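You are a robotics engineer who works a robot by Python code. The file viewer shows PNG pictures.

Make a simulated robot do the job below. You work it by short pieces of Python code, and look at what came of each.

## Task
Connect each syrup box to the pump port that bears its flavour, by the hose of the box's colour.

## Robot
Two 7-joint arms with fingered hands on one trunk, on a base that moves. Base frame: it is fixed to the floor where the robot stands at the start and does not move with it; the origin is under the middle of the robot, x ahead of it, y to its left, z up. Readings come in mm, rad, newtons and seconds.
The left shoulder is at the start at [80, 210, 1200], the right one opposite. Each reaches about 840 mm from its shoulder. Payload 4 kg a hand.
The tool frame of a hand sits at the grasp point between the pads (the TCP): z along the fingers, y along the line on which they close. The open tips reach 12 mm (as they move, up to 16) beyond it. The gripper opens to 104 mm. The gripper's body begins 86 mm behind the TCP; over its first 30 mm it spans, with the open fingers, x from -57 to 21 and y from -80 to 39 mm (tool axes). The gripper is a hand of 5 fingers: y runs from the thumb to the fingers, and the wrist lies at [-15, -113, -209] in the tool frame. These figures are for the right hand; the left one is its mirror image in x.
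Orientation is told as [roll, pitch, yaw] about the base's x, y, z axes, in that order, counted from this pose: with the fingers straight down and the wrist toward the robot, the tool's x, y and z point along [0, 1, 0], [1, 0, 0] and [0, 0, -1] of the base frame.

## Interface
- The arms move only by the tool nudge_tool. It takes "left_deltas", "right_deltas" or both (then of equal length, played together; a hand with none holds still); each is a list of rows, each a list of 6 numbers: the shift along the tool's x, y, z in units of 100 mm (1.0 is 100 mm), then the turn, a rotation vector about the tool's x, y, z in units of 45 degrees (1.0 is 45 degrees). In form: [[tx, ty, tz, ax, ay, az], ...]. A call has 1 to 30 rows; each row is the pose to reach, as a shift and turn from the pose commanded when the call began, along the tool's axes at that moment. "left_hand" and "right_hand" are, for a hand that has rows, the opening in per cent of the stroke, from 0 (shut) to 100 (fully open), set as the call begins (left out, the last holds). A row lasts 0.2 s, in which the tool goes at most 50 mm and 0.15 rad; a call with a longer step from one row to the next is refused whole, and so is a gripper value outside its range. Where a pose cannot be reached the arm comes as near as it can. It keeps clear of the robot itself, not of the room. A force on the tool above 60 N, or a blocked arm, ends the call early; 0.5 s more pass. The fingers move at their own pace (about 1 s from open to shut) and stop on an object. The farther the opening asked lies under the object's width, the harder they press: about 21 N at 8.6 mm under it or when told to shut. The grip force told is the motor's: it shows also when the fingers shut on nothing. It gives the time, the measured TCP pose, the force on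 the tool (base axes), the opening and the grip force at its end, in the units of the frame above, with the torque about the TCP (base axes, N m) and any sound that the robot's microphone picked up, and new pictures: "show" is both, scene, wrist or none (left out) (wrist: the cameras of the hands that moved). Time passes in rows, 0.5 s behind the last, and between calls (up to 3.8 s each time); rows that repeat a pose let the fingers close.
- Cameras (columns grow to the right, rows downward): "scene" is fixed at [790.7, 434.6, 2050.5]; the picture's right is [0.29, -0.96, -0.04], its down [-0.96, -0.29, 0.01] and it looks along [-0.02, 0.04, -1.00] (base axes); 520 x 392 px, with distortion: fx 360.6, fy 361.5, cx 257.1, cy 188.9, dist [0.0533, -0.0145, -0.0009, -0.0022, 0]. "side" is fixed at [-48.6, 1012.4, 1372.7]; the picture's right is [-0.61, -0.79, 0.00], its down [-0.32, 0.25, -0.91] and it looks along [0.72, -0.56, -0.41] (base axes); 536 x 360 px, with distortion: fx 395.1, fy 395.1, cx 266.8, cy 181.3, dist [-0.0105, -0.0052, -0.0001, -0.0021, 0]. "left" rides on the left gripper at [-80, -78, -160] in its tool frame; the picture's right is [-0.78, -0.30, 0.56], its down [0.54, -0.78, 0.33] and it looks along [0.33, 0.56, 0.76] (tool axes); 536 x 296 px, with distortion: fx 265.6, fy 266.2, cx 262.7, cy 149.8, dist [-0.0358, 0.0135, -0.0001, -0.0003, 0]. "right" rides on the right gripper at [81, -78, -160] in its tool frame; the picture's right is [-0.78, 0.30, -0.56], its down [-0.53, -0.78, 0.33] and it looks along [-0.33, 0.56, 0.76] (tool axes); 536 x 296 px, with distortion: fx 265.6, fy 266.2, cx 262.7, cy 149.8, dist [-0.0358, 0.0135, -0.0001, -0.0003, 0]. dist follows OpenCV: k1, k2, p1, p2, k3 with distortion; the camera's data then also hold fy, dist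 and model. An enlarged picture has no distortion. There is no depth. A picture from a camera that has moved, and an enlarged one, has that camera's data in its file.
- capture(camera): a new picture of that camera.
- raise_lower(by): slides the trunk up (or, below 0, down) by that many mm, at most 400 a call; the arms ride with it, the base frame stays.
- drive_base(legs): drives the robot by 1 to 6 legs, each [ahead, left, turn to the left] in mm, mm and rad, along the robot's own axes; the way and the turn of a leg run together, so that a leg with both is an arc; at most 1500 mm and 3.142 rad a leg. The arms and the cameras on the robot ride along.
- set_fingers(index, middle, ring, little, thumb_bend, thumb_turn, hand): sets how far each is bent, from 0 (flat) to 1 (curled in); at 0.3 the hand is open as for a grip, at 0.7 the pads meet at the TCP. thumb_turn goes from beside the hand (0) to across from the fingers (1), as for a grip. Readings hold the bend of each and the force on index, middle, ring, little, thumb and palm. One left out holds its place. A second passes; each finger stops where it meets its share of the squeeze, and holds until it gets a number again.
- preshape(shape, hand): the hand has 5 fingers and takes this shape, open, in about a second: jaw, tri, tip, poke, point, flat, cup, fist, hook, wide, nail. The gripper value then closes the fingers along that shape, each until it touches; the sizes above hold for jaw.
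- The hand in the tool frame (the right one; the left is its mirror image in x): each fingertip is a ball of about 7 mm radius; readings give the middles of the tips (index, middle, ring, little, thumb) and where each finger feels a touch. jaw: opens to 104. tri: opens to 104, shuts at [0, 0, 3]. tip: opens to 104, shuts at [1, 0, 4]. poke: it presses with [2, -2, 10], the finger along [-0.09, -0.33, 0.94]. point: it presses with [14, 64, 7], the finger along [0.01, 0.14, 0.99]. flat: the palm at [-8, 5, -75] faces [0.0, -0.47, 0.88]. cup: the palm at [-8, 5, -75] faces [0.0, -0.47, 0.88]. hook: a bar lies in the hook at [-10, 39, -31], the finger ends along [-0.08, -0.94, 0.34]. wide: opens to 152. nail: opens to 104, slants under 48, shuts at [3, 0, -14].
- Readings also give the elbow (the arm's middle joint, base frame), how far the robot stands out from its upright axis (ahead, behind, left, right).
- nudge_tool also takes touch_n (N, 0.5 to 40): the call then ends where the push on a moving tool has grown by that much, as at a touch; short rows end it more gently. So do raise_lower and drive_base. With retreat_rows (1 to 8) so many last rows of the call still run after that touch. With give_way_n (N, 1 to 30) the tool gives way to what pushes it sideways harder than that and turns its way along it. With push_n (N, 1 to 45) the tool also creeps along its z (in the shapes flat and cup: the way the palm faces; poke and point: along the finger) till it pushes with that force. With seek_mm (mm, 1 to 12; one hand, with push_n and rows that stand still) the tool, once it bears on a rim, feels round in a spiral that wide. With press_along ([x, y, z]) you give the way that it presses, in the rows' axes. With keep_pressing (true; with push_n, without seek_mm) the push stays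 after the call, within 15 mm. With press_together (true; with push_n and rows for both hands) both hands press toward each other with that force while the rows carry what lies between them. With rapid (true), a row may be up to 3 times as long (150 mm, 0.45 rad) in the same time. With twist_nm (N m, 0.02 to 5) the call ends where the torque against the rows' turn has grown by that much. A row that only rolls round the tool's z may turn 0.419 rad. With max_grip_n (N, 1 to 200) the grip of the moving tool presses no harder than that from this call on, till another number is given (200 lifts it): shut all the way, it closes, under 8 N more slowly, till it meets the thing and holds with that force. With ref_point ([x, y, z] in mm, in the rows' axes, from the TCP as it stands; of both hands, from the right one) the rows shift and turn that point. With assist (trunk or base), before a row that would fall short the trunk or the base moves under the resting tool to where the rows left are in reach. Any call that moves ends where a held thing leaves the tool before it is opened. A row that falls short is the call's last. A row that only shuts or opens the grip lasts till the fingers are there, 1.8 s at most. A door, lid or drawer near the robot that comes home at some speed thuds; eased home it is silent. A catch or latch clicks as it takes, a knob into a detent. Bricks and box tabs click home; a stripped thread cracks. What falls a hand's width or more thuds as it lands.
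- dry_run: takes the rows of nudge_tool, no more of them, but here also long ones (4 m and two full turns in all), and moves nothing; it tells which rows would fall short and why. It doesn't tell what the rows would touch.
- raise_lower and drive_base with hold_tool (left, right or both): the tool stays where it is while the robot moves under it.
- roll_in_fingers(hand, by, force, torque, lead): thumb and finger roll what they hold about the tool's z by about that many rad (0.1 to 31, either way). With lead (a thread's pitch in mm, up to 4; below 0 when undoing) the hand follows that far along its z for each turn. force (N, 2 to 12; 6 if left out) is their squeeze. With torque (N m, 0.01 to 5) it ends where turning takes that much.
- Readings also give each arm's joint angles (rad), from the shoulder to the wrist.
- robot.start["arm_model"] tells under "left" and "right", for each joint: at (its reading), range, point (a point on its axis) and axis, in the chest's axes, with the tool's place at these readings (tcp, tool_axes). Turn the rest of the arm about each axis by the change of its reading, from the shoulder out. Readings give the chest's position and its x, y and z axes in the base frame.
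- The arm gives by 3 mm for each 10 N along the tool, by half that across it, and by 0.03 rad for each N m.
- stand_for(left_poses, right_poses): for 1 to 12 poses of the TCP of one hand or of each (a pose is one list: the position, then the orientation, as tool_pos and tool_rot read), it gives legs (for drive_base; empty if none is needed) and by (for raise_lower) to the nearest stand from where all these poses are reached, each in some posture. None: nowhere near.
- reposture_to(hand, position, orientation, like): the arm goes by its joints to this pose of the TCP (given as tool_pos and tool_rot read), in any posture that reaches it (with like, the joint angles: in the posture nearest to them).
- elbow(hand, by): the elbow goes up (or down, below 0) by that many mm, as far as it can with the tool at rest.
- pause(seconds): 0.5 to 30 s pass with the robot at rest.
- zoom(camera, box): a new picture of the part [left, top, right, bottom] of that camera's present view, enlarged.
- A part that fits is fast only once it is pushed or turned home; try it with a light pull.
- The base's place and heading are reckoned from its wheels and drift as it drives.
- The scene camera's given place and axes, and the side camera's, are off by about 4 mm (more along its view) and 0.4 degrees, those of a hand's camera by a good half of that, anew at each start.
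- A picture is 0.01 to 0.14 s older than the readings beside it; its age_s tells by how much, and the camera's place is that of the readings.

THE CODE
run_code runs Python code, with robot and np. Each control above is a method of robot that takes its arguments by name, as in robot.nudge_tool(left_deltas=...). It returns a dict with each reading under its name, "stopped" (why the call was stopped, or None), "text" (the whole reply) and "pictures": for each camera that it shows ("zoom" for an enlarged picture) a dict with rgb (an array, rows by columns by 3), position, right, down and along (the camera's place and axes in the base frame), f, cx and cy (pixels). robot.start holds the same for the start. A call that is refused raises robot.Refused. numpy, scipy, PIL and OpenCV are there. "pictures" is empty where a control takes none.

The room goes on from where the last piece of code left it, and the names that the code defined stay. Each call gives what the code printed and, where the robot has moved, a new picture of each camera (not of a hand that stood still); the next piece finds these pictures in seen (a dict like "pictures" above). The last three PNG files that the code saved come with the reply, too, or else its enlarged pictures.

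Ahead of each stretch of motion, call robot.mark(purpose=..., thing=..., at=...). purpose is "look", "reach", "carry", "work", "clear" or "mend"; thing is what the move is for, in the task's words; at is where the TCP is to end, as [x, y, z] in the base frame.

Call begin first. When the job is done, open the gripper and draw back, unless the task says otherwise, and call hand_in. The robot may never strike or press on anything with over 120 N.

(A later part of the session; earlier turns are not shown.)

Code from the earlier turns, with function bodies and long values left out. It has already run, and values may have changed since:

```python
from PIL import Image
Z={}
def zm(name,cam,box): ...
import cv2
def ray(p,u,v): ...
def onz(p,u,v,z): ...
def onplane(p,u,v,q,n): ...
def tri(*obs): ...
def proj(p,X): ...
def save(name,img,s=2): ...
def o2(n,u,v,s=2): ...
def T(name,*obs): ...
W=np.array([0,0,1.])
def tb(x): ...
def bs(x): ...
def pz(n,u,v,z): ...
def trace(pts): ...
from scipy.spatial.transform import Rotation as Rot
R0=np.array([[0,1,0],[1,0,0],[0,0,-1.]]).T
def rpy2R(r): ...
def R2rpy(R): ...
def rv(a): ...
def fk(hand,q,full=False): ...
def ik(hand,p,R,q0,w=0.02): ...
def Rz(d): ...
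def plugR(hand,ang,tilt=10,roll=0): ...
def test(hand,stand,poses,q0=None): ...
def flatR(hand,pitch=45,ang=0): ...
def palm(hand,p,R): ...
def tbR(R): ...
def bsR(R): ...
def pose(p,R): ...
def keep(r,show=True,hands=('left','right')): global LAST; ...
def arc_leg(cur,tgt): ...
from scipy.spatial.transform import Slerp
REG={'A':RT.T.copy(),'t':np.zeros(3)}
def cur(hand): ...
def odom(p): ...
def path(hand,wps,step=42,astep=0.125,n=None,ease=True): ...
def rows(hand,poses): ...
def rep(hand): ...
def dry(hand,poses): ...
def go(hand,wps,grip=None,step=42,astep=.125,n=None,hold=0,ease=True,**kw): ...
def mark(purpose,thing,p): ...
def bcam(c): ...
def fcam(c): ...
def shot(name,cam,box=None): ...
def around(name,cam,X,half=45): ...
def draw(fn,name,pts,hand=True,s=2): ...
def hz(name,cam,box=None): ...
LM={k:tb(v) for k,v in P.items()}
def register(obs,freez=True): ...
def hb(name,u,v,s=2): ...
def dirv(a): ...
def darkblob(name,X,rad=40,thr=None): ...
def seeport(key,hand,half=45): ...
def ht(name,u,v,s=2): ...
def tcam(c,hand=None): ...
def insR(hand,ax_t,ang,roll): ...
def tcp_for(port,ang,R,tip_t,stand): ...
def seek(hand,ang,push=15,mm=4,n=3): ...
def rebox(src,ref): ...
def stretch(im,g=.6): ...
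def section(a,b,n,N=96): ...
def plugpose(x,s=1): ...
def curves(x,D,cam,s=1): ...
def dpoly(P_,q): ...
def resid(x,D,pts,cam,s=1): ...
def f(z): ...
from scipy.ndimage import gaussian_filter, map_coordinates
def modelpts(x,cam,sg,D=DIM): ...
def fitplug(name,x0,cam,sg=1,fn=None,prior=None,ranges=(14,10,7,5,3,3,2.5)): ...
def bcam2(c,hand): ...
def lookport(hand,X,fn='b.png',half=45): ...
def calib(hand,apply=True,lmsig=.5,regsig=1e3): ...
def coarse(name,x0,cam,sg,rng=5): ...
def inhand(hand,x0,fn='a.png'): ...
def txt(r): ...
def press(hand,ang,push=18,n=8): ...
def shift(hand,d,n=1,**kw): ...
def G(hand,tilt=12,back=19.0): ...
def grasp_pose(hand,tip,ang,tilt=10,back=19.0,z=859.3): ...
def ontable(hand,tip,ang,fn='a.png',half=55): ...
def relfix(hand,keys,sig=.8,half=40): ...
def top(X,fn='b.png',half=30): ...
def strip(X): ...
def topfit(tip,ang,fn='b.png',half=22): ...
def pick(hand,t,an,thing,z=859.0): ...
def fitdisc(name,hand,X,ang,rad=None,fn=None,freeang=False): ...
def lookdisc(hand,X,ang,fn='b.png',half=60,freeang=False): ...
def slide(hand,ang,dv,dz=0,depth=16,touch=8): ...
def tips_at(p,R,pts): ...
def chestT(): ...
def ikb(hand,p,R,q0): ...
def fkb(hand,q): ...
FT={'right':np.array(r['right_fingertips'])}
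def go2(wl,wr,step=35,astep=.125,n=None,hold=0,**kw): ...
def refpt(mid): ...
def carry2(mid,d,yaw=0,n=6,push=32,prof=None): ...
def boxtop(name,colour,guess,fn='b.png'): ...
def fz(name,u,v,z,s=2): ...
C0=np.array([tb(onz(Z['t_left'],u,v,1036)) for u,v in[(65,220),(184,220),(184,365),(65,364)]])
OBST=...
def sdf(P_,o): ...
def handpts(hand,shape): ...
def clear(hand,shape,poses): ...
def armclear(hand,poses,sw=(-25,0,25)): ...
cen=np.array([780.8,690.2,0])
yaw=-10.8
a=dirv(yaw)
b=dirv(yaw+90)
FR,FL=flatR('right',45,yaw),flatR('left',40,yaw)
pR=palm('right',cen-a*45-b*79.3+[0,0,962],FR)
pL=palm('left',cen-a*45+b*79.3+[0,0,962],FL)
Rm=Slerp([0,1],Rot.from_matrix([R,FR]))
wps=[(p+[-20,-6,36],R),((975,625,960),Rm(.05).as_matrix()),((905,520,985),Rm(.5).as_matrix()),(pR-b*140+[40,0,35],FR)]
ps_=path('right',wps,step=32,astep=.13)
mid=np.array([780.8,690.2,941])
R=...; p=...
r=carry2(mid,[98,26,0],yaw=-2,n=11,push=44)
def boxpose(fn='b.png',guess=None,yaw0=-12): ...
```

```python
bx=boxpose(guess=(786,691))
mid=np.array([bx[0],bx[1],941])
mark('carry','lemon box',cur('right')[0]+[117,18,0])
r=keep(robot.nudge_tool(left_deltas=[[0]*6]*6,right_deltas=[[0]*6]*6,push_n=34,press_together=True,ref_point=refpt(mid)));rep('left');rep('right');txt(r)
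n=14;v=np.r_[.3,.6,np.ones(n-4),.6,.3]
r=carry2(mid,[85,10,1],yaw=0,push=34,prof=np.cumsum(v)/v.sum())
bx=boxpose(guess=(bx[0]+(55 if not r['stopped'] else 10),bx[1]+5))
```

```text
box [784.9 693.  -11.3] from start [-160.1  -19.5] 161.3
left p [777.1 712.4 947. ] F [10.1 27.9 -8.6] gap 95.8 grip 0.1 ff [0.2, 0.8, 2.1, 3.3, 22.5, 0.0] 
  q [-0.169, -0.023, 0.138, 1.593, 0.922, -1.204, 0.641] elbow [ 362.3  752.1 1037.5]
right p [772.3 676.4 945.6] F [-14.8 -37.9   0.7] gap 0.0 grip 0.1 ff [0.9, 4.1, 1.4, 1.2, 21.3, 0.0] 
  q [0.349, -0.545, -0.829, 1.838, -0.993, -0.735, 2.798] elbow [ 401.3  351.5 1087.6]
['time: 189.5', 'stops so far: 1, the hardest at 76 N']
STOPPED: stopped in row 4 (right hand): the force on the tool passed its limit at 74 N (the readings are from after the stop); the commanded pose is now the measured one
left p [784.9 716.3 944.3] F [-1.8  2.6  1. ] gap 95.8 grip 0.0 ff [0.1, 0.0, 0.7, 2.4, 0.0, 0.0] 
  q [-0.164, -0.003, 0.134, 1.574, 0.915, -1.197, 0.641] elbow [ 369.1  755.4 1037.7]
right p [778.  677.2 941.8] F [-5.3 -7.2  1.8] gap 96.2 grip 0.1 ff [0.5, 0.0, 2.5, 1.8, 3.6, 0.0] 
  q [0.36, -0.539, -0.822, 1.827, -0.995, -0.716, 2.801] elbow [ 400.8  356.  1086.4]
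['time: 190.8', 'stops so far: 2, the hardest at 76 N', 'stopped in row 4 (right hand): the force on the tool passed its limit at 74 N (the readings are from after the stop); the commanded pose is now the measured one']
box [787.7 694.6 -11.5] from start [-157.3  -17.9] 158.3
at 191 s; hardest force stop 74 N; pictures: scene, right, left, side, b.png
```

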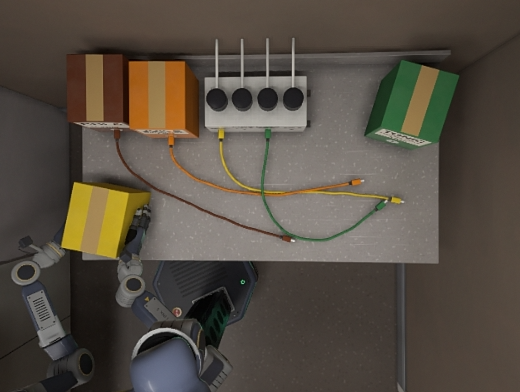

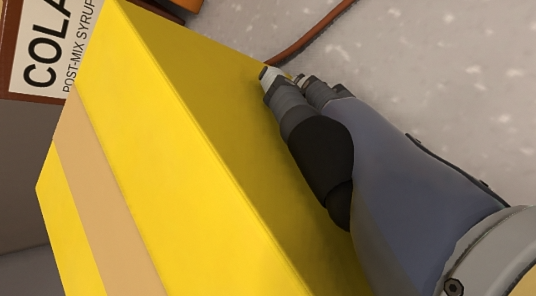

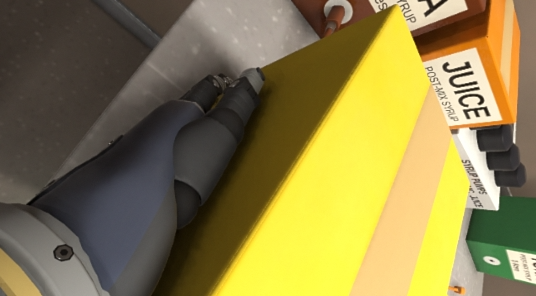

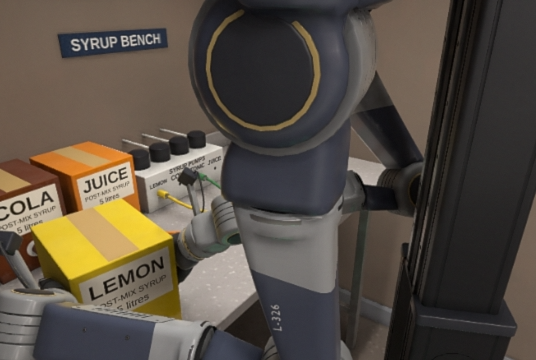

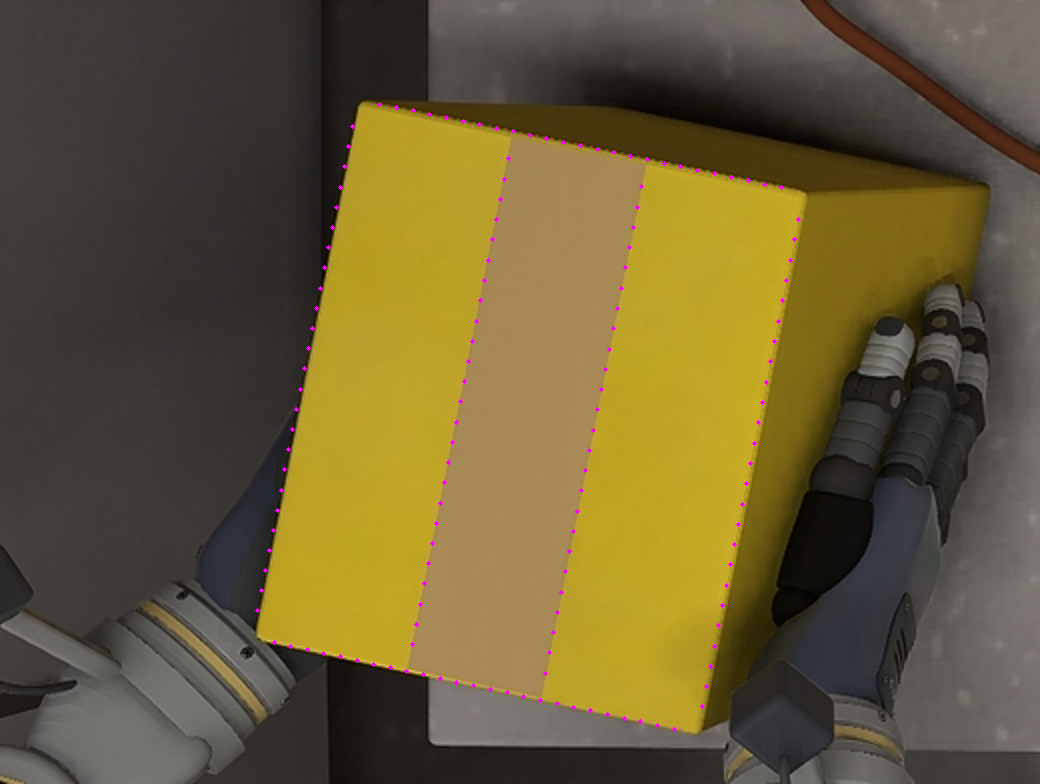

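```python
def push2(d,n,inward=0,touch=35,yaw=0,mid=None):
    out={};v=np.ones(n)
    if n>4: v[0]=v[-1]=.5
    s_=np.cumsum(v)/v.sum()
    for h,sg in(('left',-1),('right',1)):
        p,R=cur(h);m=p if mid is None else np.array(mid)
        out[h+'_deltas']=rows(h,[(m+np.array(d)*k+Rz(yaw*k)@(p-m)+sg*b*inward*min(1,(i+1)/2),Rz(yaw*k)@R) for i,k in enumerate(s_)])
    r=keep(robot.nudge_tool(**out,touch_n=touch));rep('left');rep('right');txt(r);return r
mark('carry','lemon box',cur('right')[0]+[115,16,0])
r=push2([55,7,1],12,inward=1)
bx=boxpose(guess=(bx[0]+(25 if not r['stopped'] else 5),bx[1]+3))
```

```text
left p [838.9 718.5 947.3] F [-0.5  2.2  0.3] gap 95.8 grip 0.1 ff [0.0, 0.0, 0.1, 1.4, 0.0, 0.0] 
  q [-0.178, 0.175, 0.115, 1.395, 0.888, -1.171, 0.661] elbow [ 420.4  771.3 1038.5]
right p [827.6 678.1 944.1] F [-12.8 -18.6   1.4] gap 96.2 grip 0.0 ff [0.0, 2.1, 2.4, 0.9, 0.9, 0.0] 
  q [0.417, -0.37, -0.819, 1.787, -0.759, -0.745, 2.642] elbow [ 442.9  367.2 1061.5]
['time: 193.7', 'stops so far: 2, the hardest at 76 N']
box [796.3 704.5 -10.1] from start [-148.7   -8. ] 148.9
at 194 s; pictures: scene, right, left, side, b.png
```

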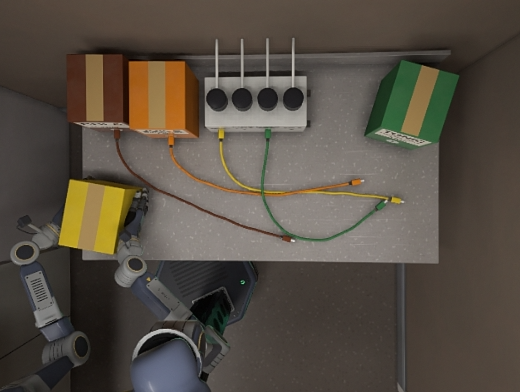

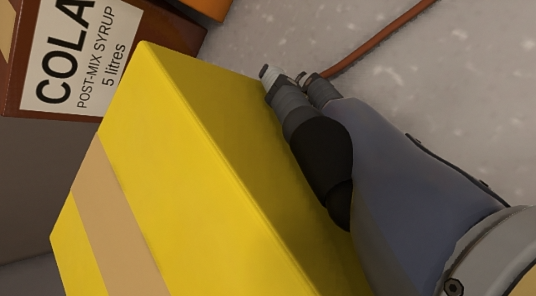

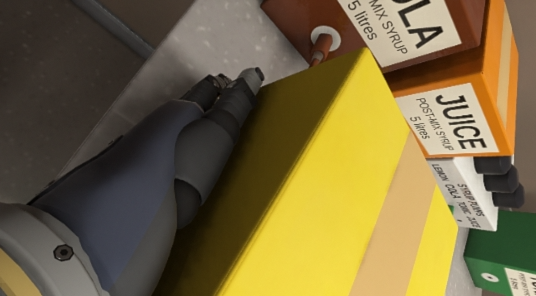

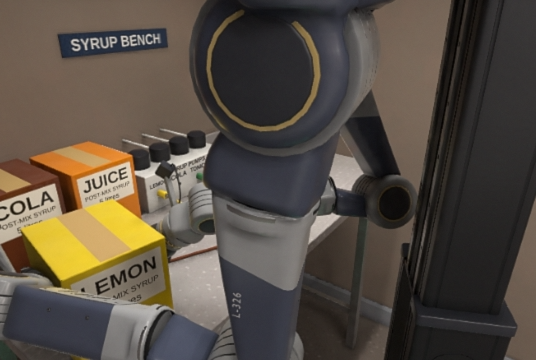

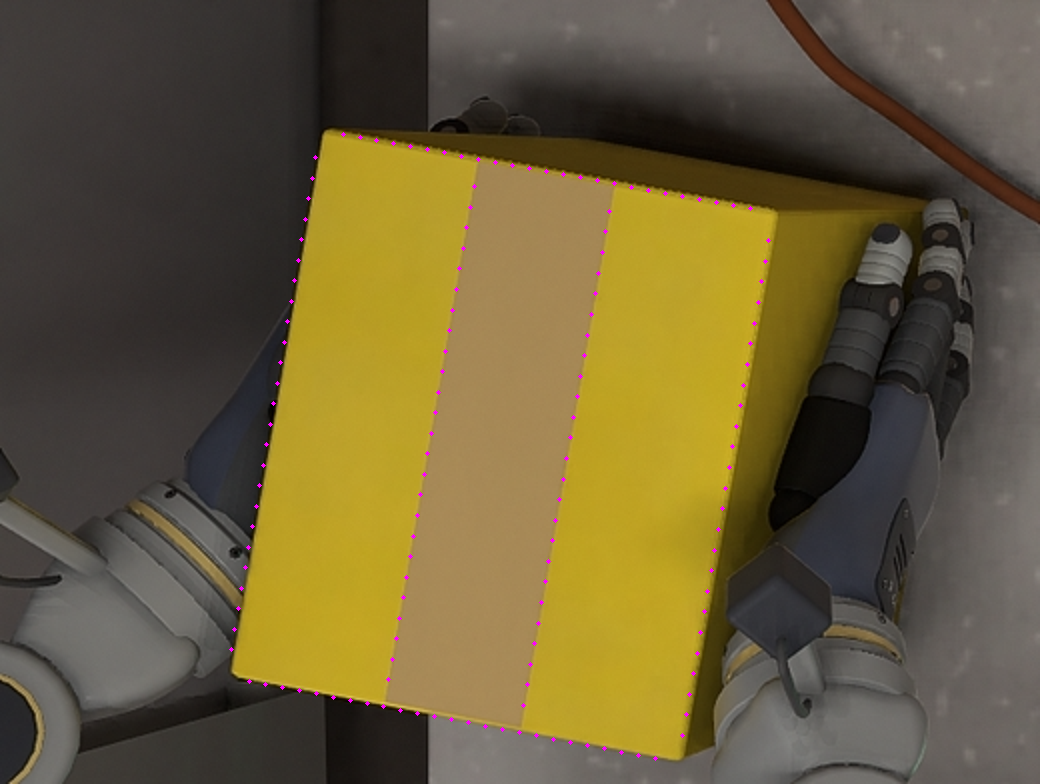

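```python
a=dirv(bx[2]);b=dirv(bx[2]+90)
(pl,Rl),(pr,Rr)=cur('left'),cur('right')
r=go2([(pl-a*30,Rl),(pl-a*32-b*7,Rl)],[(pr-a*30-b*4,Rr),(pr-a*32+b*1,Rr)],n=5,hold=2)
print(r['left_touch'],r['right_touch'],REG['A']@np.array(r['left_mean force']),REG['A']@np.array(r['right_mean force']))
```

```text
left p [810.6 721.1 947.2] F [ 4.   7.3 -0.5] gap 95.8 grip 0.0 ff [0.4, 0.4, 0.5, 1.9, 2.4, 0.0] 
  q [-0.155, 0.084, 0.133, 1.494, 0.911, -1.215, 0.637] elbow [ 395.   761.6 1038.2]
right p [809.8 683.1 943.6] F [  3.9 -22.8   3.2] gap 96.2 grip 0.1 ff [1.0, 1.2, 2.0, 1.4, 6.9, 0.1] 
  q [0.389, -0.426, -0.836, 1.808, -0.838, -0.747, 2.686] elbow [ 428.   364.7 1067.5]
['time: 195.6', 'stops so far: 2, the hardest at 76 N']
[[-10.9, 93.6, -18.9], [11.1, 103.4, -14.0], [33.5, 95.9, -18.6], [55.0, 73.9, -31.5], [-22.5, -1.0, -67.5]] [[12.5, 93.3, -19.8], [-10.9, 104.7, -14.2], [-32.2, 96.3, -19.4], [-55.1, 72.2, -32.3], [19.9, -0.2, -67.8]] [ 3.7  7.4 -0.5] [  3.7 -22.9   2. ]
at 196 s; pictures: scene, right, left, side
```

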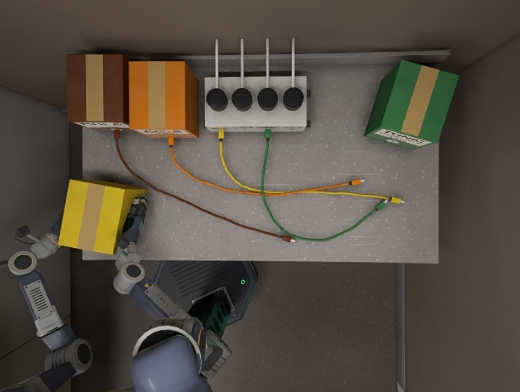

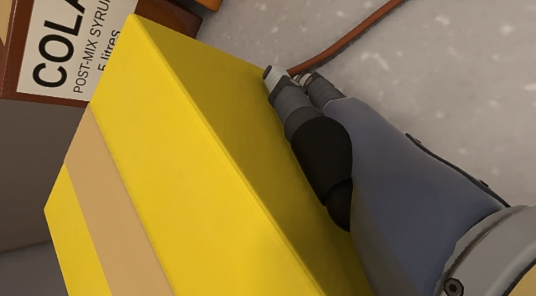

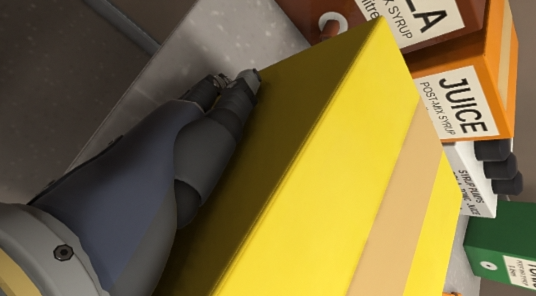

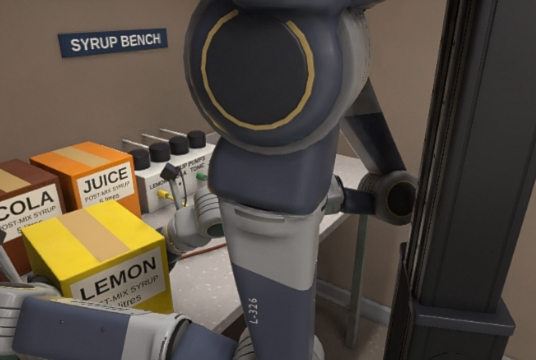

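```python
def toe(hand,deg,inw):
    p,R=cur(hand);k=np.array([21 if hand=='right' else -21,0,-69.]);R2=R@rv([np.radians(deg),0,0])
    return p+R@k-R2@k+b*inw*(1 if hand=='right' else -1),R2
r=go2([toe('left',4,6)],[toe('right',6,2.5)],n=3,hold=2)
print(r['left_touch'],r['right_touch'],REG['A']@np.array(r['left_mean force']),REG['A']@np.array(r['right_mean force']))
```

```text
left p [807.5 720.6 950.3] F [ 4.4 15.3  0.2] gap 0.0 grip 0.0 ff [2.6, 4.5, 1.8, 2.5, 4.6, 0.0] 
  q [-0.148, 0.093, 0.138, 1.482, 0.935, -1.246, 0.625] elbow [ 395.8  761.7 1038. ]
right p [805.2 685.2 947. ] F [  2.2 -24.7  -1.5] gap 0.0 grip 0.0 ff [2.4, 4.7, 4.6, 4.6, 7.8, 0.0] 
  q [0.36, -0.445, -0.789, 1.812, -0.829, -0.686, 2.676] elbow [ 425.5  356.8 1075.2]
['time: 197.1', 'stops so far: 2, the hardest at 76 N']
[[-10.9, 96.0, -22.5], [11.0, 106.7, -18.5], [33.9, 97.3, -24.4], [56.4, 76.3, -35.8], [-22.8, 5.5, -65.2]] [[12.1, 94.7, -22.4], [-11.5, 106.0, -17.7], [-33.3, 97.2, -22.9], [-55.2, 74.5, -34.4], [24.0, 4.9, -66.4]] [ 3.4 14.7 -0.5] [  2.4 -24.8   0.1]
at 197 s; pictures: scene, right, left, side
```

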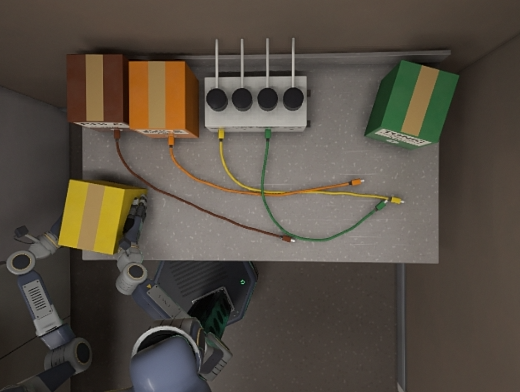

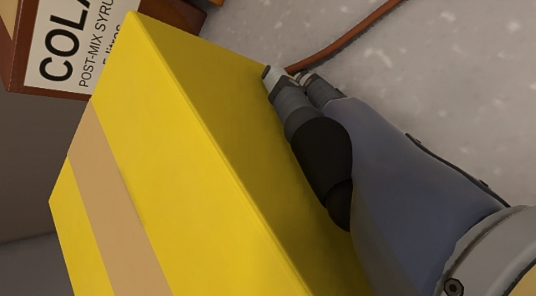

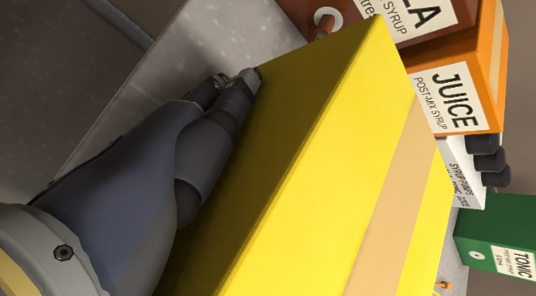

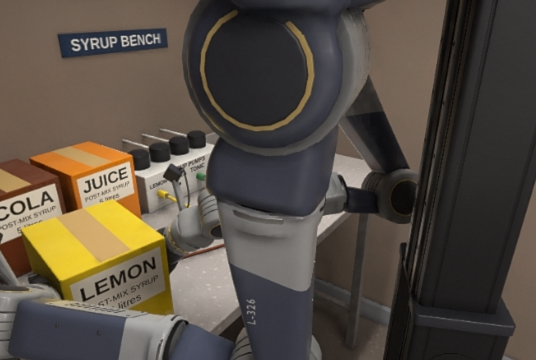

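```python
def push3(d,n,inl=0,inr=0):
    out={};v=np.ones(n)
    if n>4: v[0]=v[-1]=.5
    s_=np.r_[[0,0] if inl or inr else [],np.cumsum(v)/v.sum()]
    for h,w in(('left',-inl),('right',inr)):
        p,R=cur(h);out[h+'_deltas']=rows(h,[(p+np.array(d)*k+b*w*min(1,(i+1)/2),R) for i,k in enumerate(s_)])
    r=keep(robot.nudge_tool(**out));rep('left');rep('right');txt(r);return r
r=push3([70,3,1],13,inl=9,inr=4)
bx=boxpose(guess=(bx[0]+(35 if not r['stopped'] else 5),bx[1]+2),yaw0=-10)
```

```text
STOPPED: stopped in row 7 (right hand): the force on the tool passed its limit at 73 N (the readings are from after the stop); the commanded pose is now the measured one
left p [818.3 726.8 946.1] F [-0.4  5.7 -2.5] gap 95.9 grip 0.0 ff [0.0, 2.1, 0.7, 3.1, 0.0, 0.1] 
  q [-0.159, 0.112, 0.126, 1.475, 0.883, -1.201, 0.675] elbow [ 399.2  765.7 1035.2]
right p [815.4 680.1 942.5] F [ -4.4 -10.6  -0.5] gap 95.9 grip 0.1 ff [0.2, 3.9, 4.4, 2.1, 0.0, 0.0] 
  q [0.407, -0.407, -0.841, 1.799, -0.833, -0.771, 2.686] elbow [ 433.2  365.5 1067.4]
['time: 199.0', 'stops so far: 3, the hardest at 76 N', 'stopped in row 7 (right hand): the force on the tool passed its limit at 73 N (the readings are from after the stop); the commanded pose is now the measured one']
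box [798.9 706.2 -10.3] from start [-146.2   -6.3] 146.3
at 199 s; hardest force stop 73 N; pictures: scene, right, left, side, b.png
```

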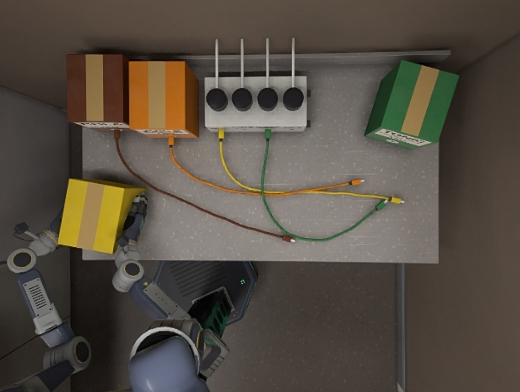

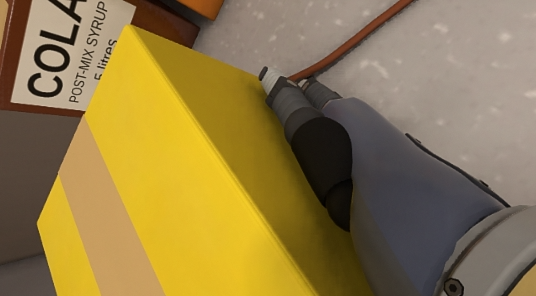

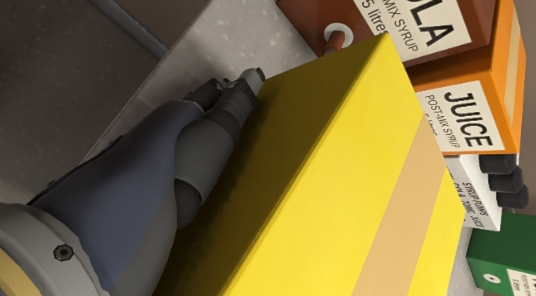

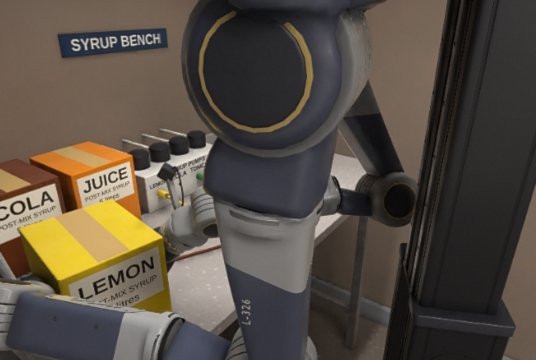

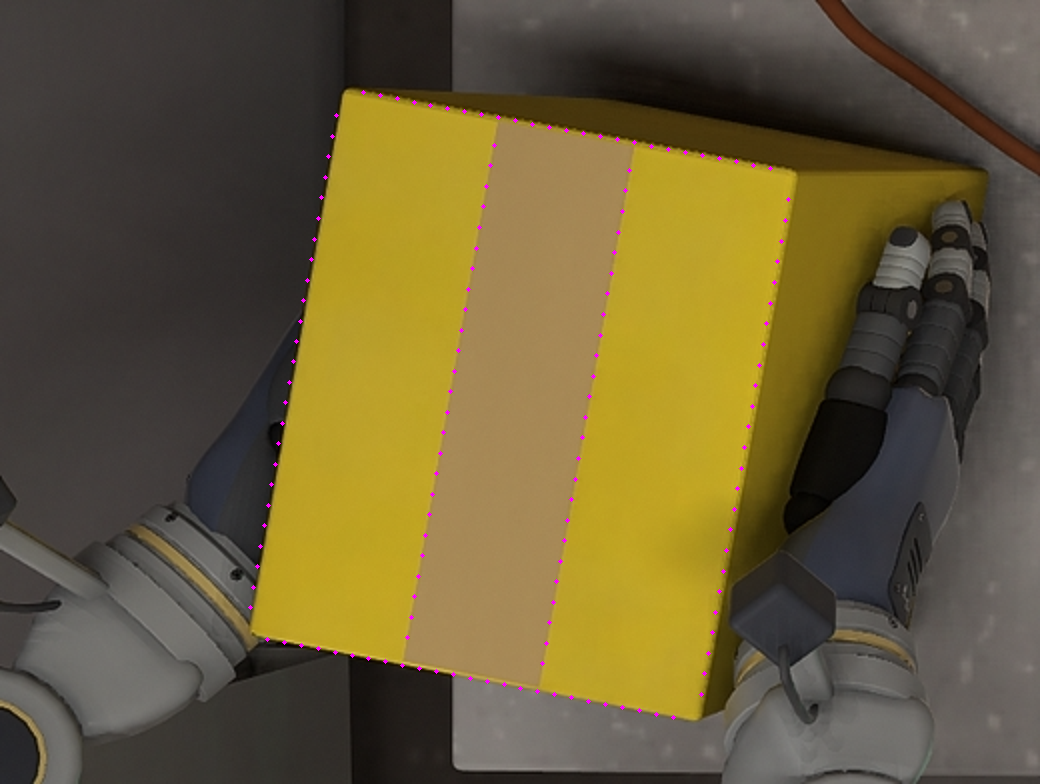

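```python
OBST['lemon'][0]=bx[:2].copy();OBST['lemon'][1]=bx[2]
a=dirv(bx[2]);b=dirv(bx[2]+90);cen=np.array([bx[0],bx[1],0])
FP=flatR('left',15,bx[2])            # palm faces right, fingers ahead
FP=Rz(90)@FP                          # palm faces ahead, fingers to the left?
print(np.round(FP@[0,-.47,.88],2),np.round(FP@[0,.88,.47],2))
def palmR(n,f,):
    n_t=np.array([0,-.47,.88]);n_t/=np.linalg.norm(n_t);f_t=np.array([0,.88,.47]);f_t/=np.linalg.norm(f_t)
    return np.stack([n,f,np.cross(n,f)],1)@np.stack([n_t,f_t,np.cross(n_t,f_t)],1).T
c_,s_=np.cos(np.radians(20)),np.sin(np.radians(20))
for nm,f_ in(('fingers right',-b*c_-W*s_),('fingers left',b*c_-W*s_),('fingers down',-W),('fingers up',W)):
    R_=palmR(a,f_);print(nm,'thumb side',np.round(R_@[-1,0,0],2),'turn from now',np.degrees(Rot.from_matrix(R_@cur('left')[1].T).magnitude()).round())
```

```text
[ 1.  -0.2 -0. ] [ 0.2  0.9 -0.3]
fingers right thumb side [ 0.1  0.3 -0.9] turn from now 136.0
fingers left thumb side [0.1 0.3 0.9] turn from now 90.0
fingers down thumb side [0.2 1.  0. ] turn from now 97.0
fingers up thumb side [-0.2 -1.   0. ] turn from now 146.0
at 199 s; pictures: none, as the robot has not moved
```

```python
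def defR(yaw,pitch=0): return Rz(yaw)@rv([0,-np.radians(pitch),0])@R0
FP=defR(bx[2],10)
cont=cen-a*94.3-b*20+[0,0,0];pP=cont-a*29-b*8+[0,0,864];print(pP)
(pl,Rl),(pr,Rr)=cur('left'),cur('right');Rm=Slerp([0,1],Rot.from_matrix([Rl,FP]))
wl=[(pl+b*40-a*10,Rl),(pl+b*75-a*150+[0,0,5],Rm(.15).as_matrix())]
c,Cc=chestT();hd=np.degrees(np.arctan2(Cc[1,0],Cc[0,0]));print(c,hd)
Rpark=flatR('right',45,hd);ppark=c+Cc@[140,-335,-140]-Rpark@[-15,-113,-209];print('park',ppark)
Rm2=Slerp([0,1],Rot.from_matrix([Rr,Rpark]))
wr=[(pr-b*40-a*8+[0,0,4],Rr),(pr-b*130-a*30+[0,0,60],Rm2(.4).as_matrix()),(ppark,Rpark)]
n=max(len(path('left',wl,30)),len(path('right',wr,35)))
A_,B_=path('left',wl,n=n),path('right',wr,n=n);clear('left','flat',A_[2:]);clear('right','flat',B_[2:]);dry('left',A_);dry('right',B_)
```

```text
[672.6 700.6 864. ]
[ 404.8  539.4 1337.3] 24.768512329201485
park [ 754.2  476.  1067.8]
clearance (mm,row,part) of 8 {'lemon': (35, 0, 11), 'table': (19, 0, 14)}
clearance (mm,row,part) of 8 {'lemon': (56, 0, 11), 'table': (29, 0, 14)}
dry: every row is in reach
left fingertips at the last pose, as now bent (base frame): [[472.0, 1087.0, 932.0], [466.0, 1088.0, 907.0], [447.0, 1090.0, 896.0], [413.0, 1088.0, 894.0], [455.0, 1082.0, 982.0]]
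dry: every row is in reach
right fingertips at the last pose, as now bent (base frame): [[677.0, 706.0, 1025.0], [670.0, 701.0, 1001.0], [655.0, 685.0, 991.0], [632.0, 661.0, 993.0], [673.0, 694.0, 1077.0]]
at 199 s; pictures: scene, side
```

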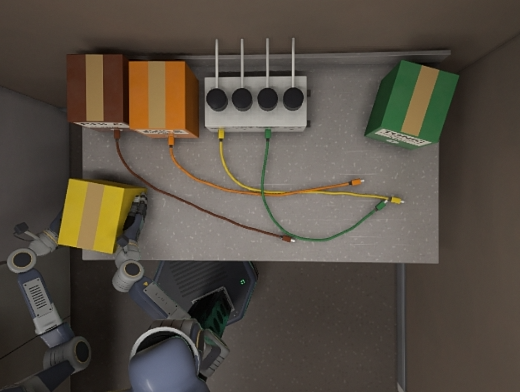

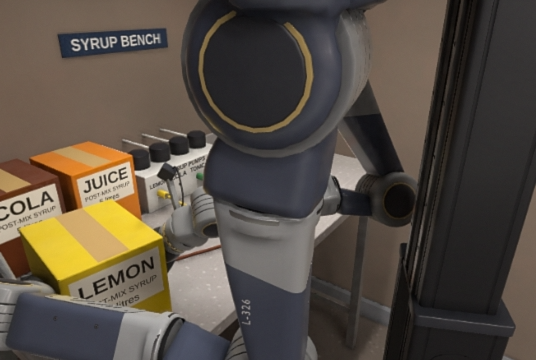

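```python
mark('clear','lemon box',ppark)
r=go2(wl,wr,n=n+1)
mark('reach','lemon box',pP)
r=keep(robot.preshape(shape='fist',hand='left'));print(r['left_fingertips'])
_hp=handpts
def handpts(hand,shape):
    if shape!='fist': return _hp(hand,shape)
    P_,rad=_hp(hand,'shut');k=list(range(12))+[18,19];e=np.array([[10,22,-28],[-10,22,-26],[-28,20,-28],[-45,14,-36],[5,-20,-35.]])*[1 if hand=='right' else -1,1,1]
    return np.vstack([P_[k],e]),np.r_[rad[k],[11]*5]
pl,Rl=cur('left');Rm=Slerp([0,1],Rot.from_matrix([Rl,FP]))
wl=[(np.array([640,770,905.]),Rm(.6).as_matrix()),(pP-a*18,FP)]
A_=path('left',wl,step=28);clear('left','fist',A_);dry('left',A_+[(pP+[110,4,0],FP)])
```

```text
left p [686.7 825.6 950.1] F [-0.9  0.6 -0.2] gap 95.9 grip 0.0 ff [0.0, 0.0, 0.1, 0.0, 0.0, 0.1] 
  q [0.147, -0.021, 0.318, 1.669, 0.911, -1.637, 0.188] elbow [ 369.4  743.8 1040.3]
right p [ 759.4  478.4 1063.7] F [-1.3 -0.3  0.1] gap 0.1 grip 0.0 ff [0.0, 0.1, 0.1, 0.0, 0.1, 0.0] 
  q [-0.66, -1.157, 0.857, 2.292, 1.492, -0.7, 1.018] elbow [ 419.1  141.6 1228.7]
['time: 202.1', 'stops so far: 3, the hardest at 76 N']
[[-6.1, -6.4, -56.9], [9.5, -7.9, -52.9], [25.4, -10.8, -57.4], [37.4, -12.2, -61.0], [-21.1, 20.2, -19.7]]
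clearance (mm,row,part) of 14 {'lemon': (15, 13, 12), 'table': (36, 13, 15)}
dry: every row is in reach
left fingertips at the last pose, as now bent (base frame): [[527.0, 923.0, 924.0], [523.0, 939.0, 920.0], [517.0, 953.0, 924.0], [515.0, 965.0, 928.0], [561.0, 913.0, 893.0]]
at 203 s; pictures: scene, right, left, side
```

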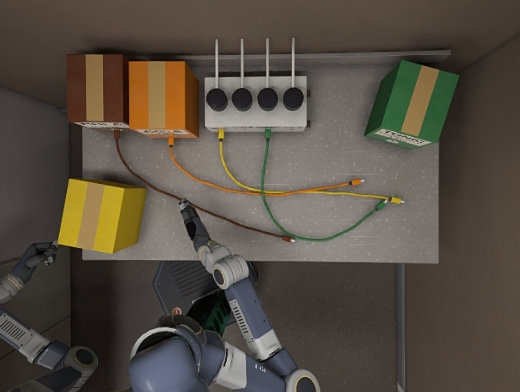

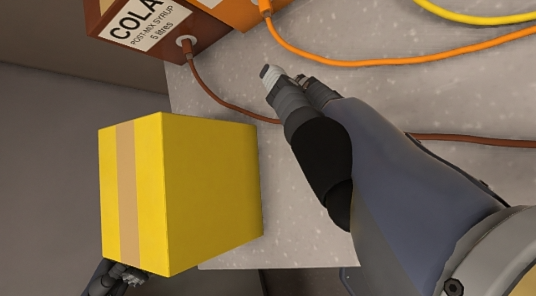

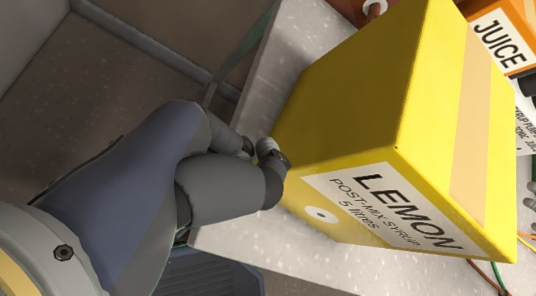

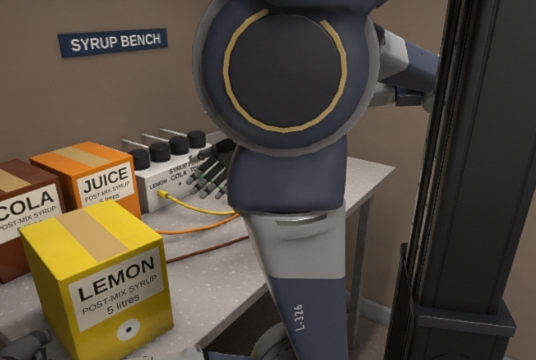

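```python
FP=defR(bx[2],6);pP=cont-a*35-b*8+[0,0,866];Rm=Slerp([0,1],Rot.from_matrix([Rl,FP]))
wl=[(np.array([636,770,905.]),Rm(.6).as_matrix()),(pP-a*14,FP)]
r=go('left',wl,step=28)
around('fv','scene',pP+[20,0,60],40);save('a.png',Z['fv']['rgb'],2)
around('sv','side',pP+[20,0,40],70);save('b.png',Z['sv']['rgb'],2)
```

```text
left p [653.4 703.8 865.4] F [0.9 0.3 0.4] gap 0.0 grip 0.0 ff [0.1, 0.0, 0.0, 0.0, 0.0, 0.0] 
  q [-0.096, -0.541, -0.25, 1.934, 0.176, -0.695, -0.443] elbow [ 225.3  712.  1086.3]
at 207 s; pictures: scene, left, side, a.png, b.png
```

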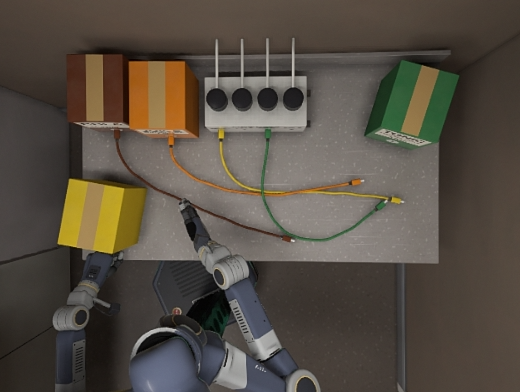

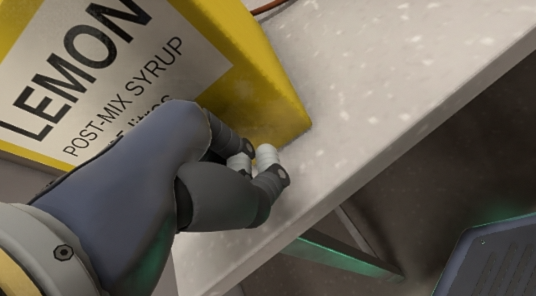

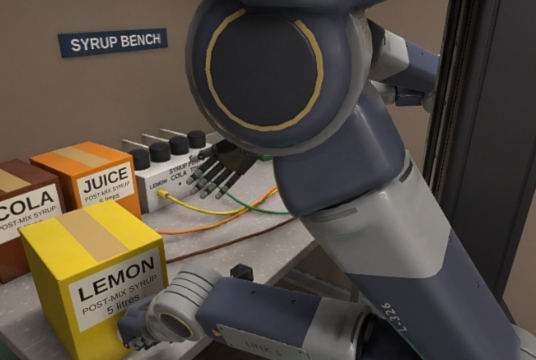

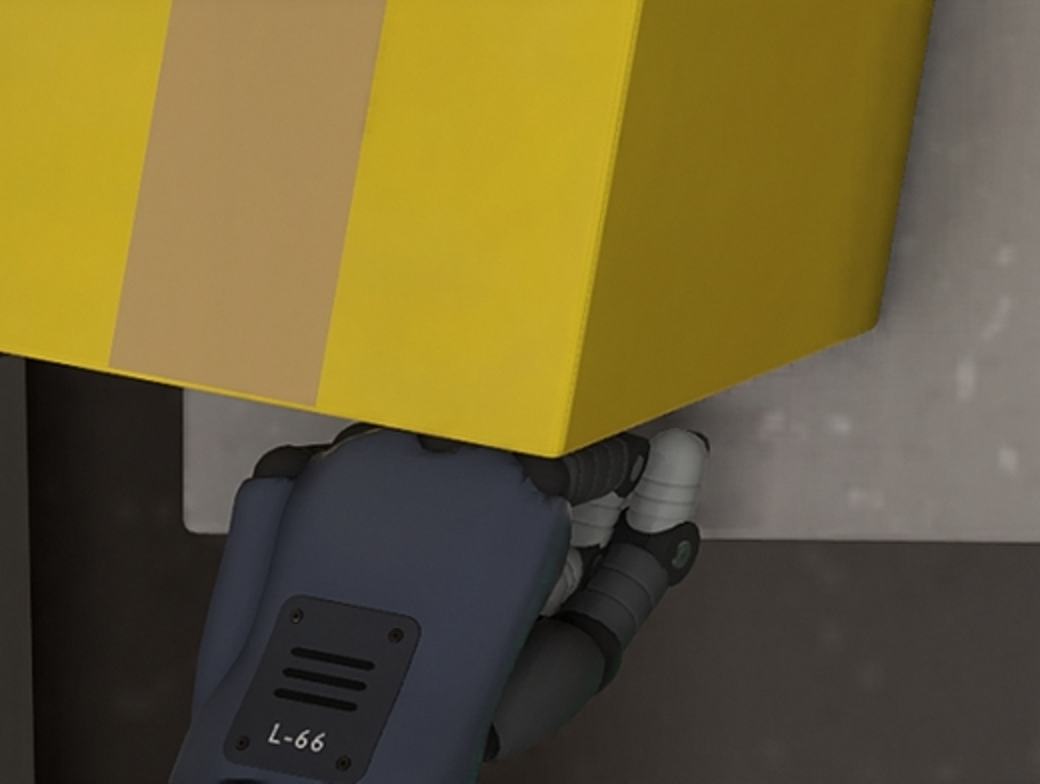

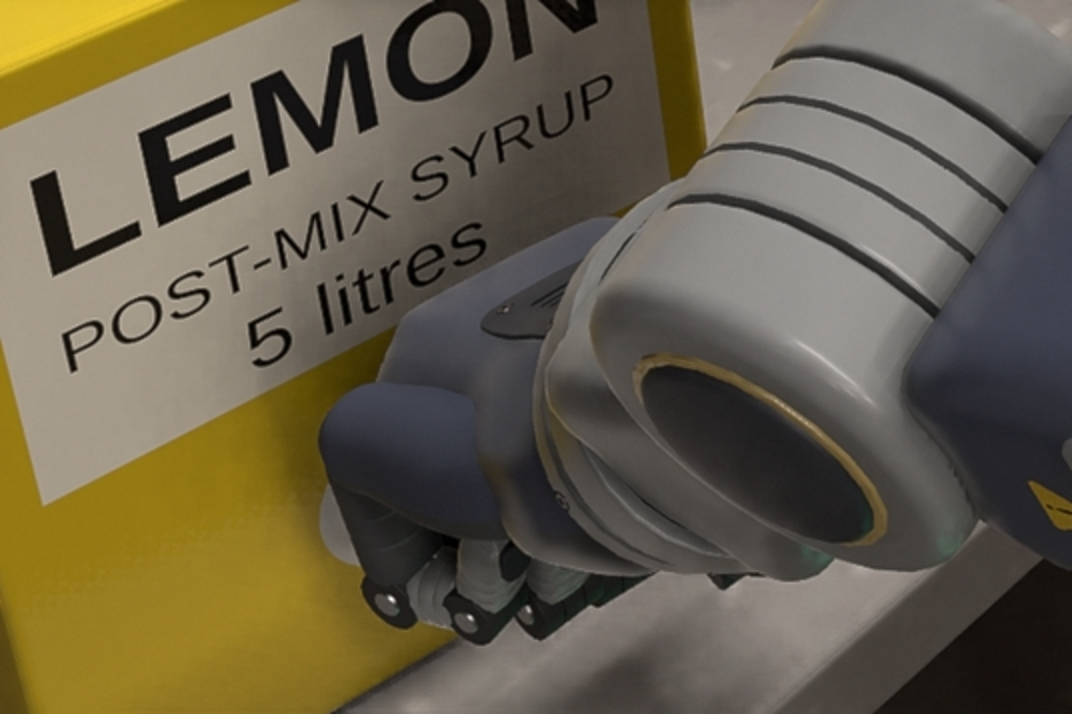

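```python
p,R=cur('left');mark('carry','lemon box',p+dirv(2)*122)
r=go('left',[(p+dirv(1)*92,R)],step=8);txt(r);print(r['left_touch'])
bx=boxpose(guess=(bx[0]+60,bx[1]+1),yaw0=-10)
```

```text
left p [733.7 705.5 864.3] F [-30.    0.9  -1.1] gap 0.0 grip 0.0 ff [0.0, 29.6, 0.1, 0.0, 0.0, 0.0] 
  q [-0.049, -0.255, -0.36, 1.74, 0.127, -0.721, -0.311] elbow [ 297.5  735.9 1055.7]
['time: 210.0', 'stops so far: 3, the hardest at 76 N']
[None, [9.3, 40.2, -77.1], None, None, None]
box [858.7 704.7 -11.3] from start [-86.3  -7.8] 86.7
at 210 s; pictures: scene, right, left, side, b.png
```

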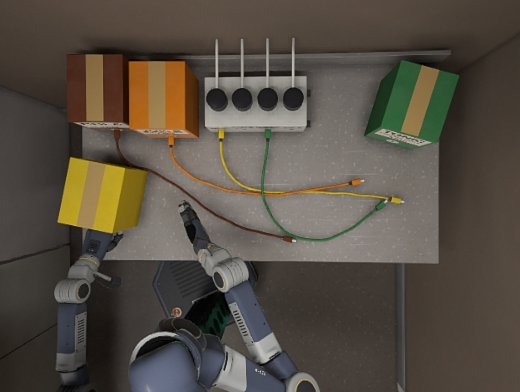

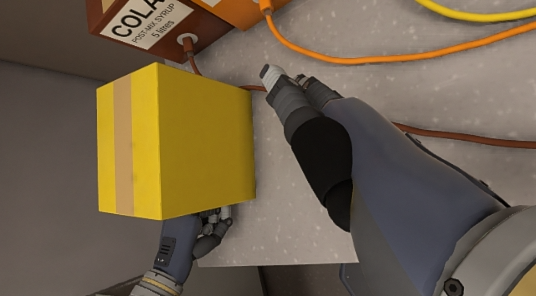

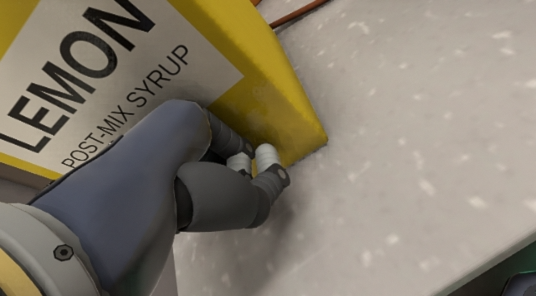

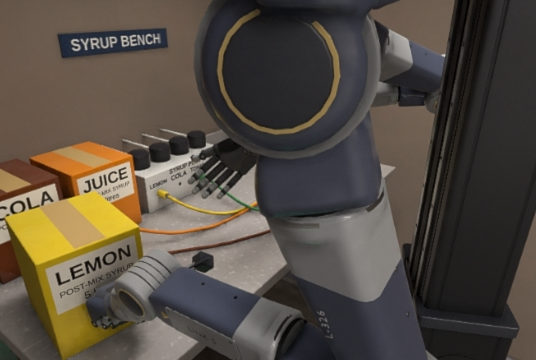

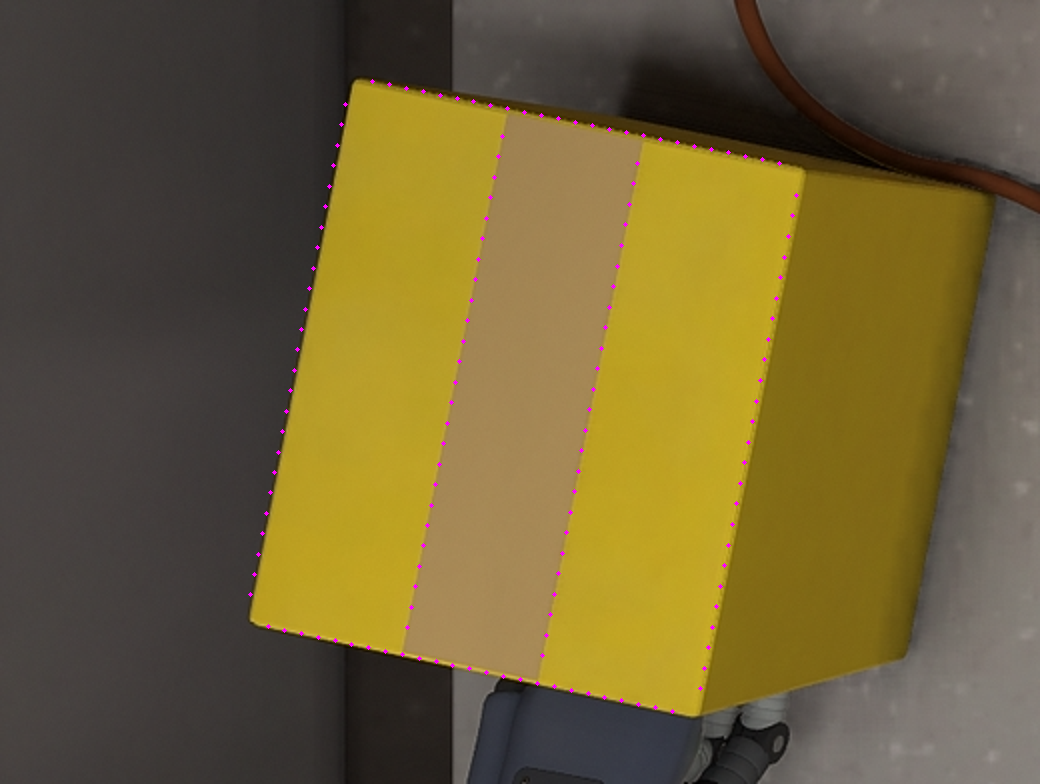

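```python
p,R=cur('left');r=go('left',[(p+dirv(1)*30,R)],step=6);txt(r)
bx=boxpose(guess=(bx[0]+30,bx[1]),yaw0=-12)
around('hv','scene',[1010,670,890],32);save('a.png',stretch(Z['hv']['rgb'],.8),2)
around('rv','right',[1030,685,890],50);save('c.png',stretch(Z['rv']['rgb'],.8),2)
```

```text
left p [767.  705.8 863.3] F [-22.2   2.4  -1. ] gap 0.0 grip 0.1 ff [0.0, 22.0, 0.0, 0.1, 0.0, 0.1] 
  q [-0.051, -0.138, -0.394, 1.663, 0.119, -0.752, -0.241] elbow [ 329.5  750.3 1044.6]
['time: 212.0', 'stops so far: 3, the hardest at 76 N']
box [890.9 703.2 -12.5] from start [-54.2  -9.3] 54.9
at 212 s; pictures: scene, left, side, b.png, a.png, c.png
```

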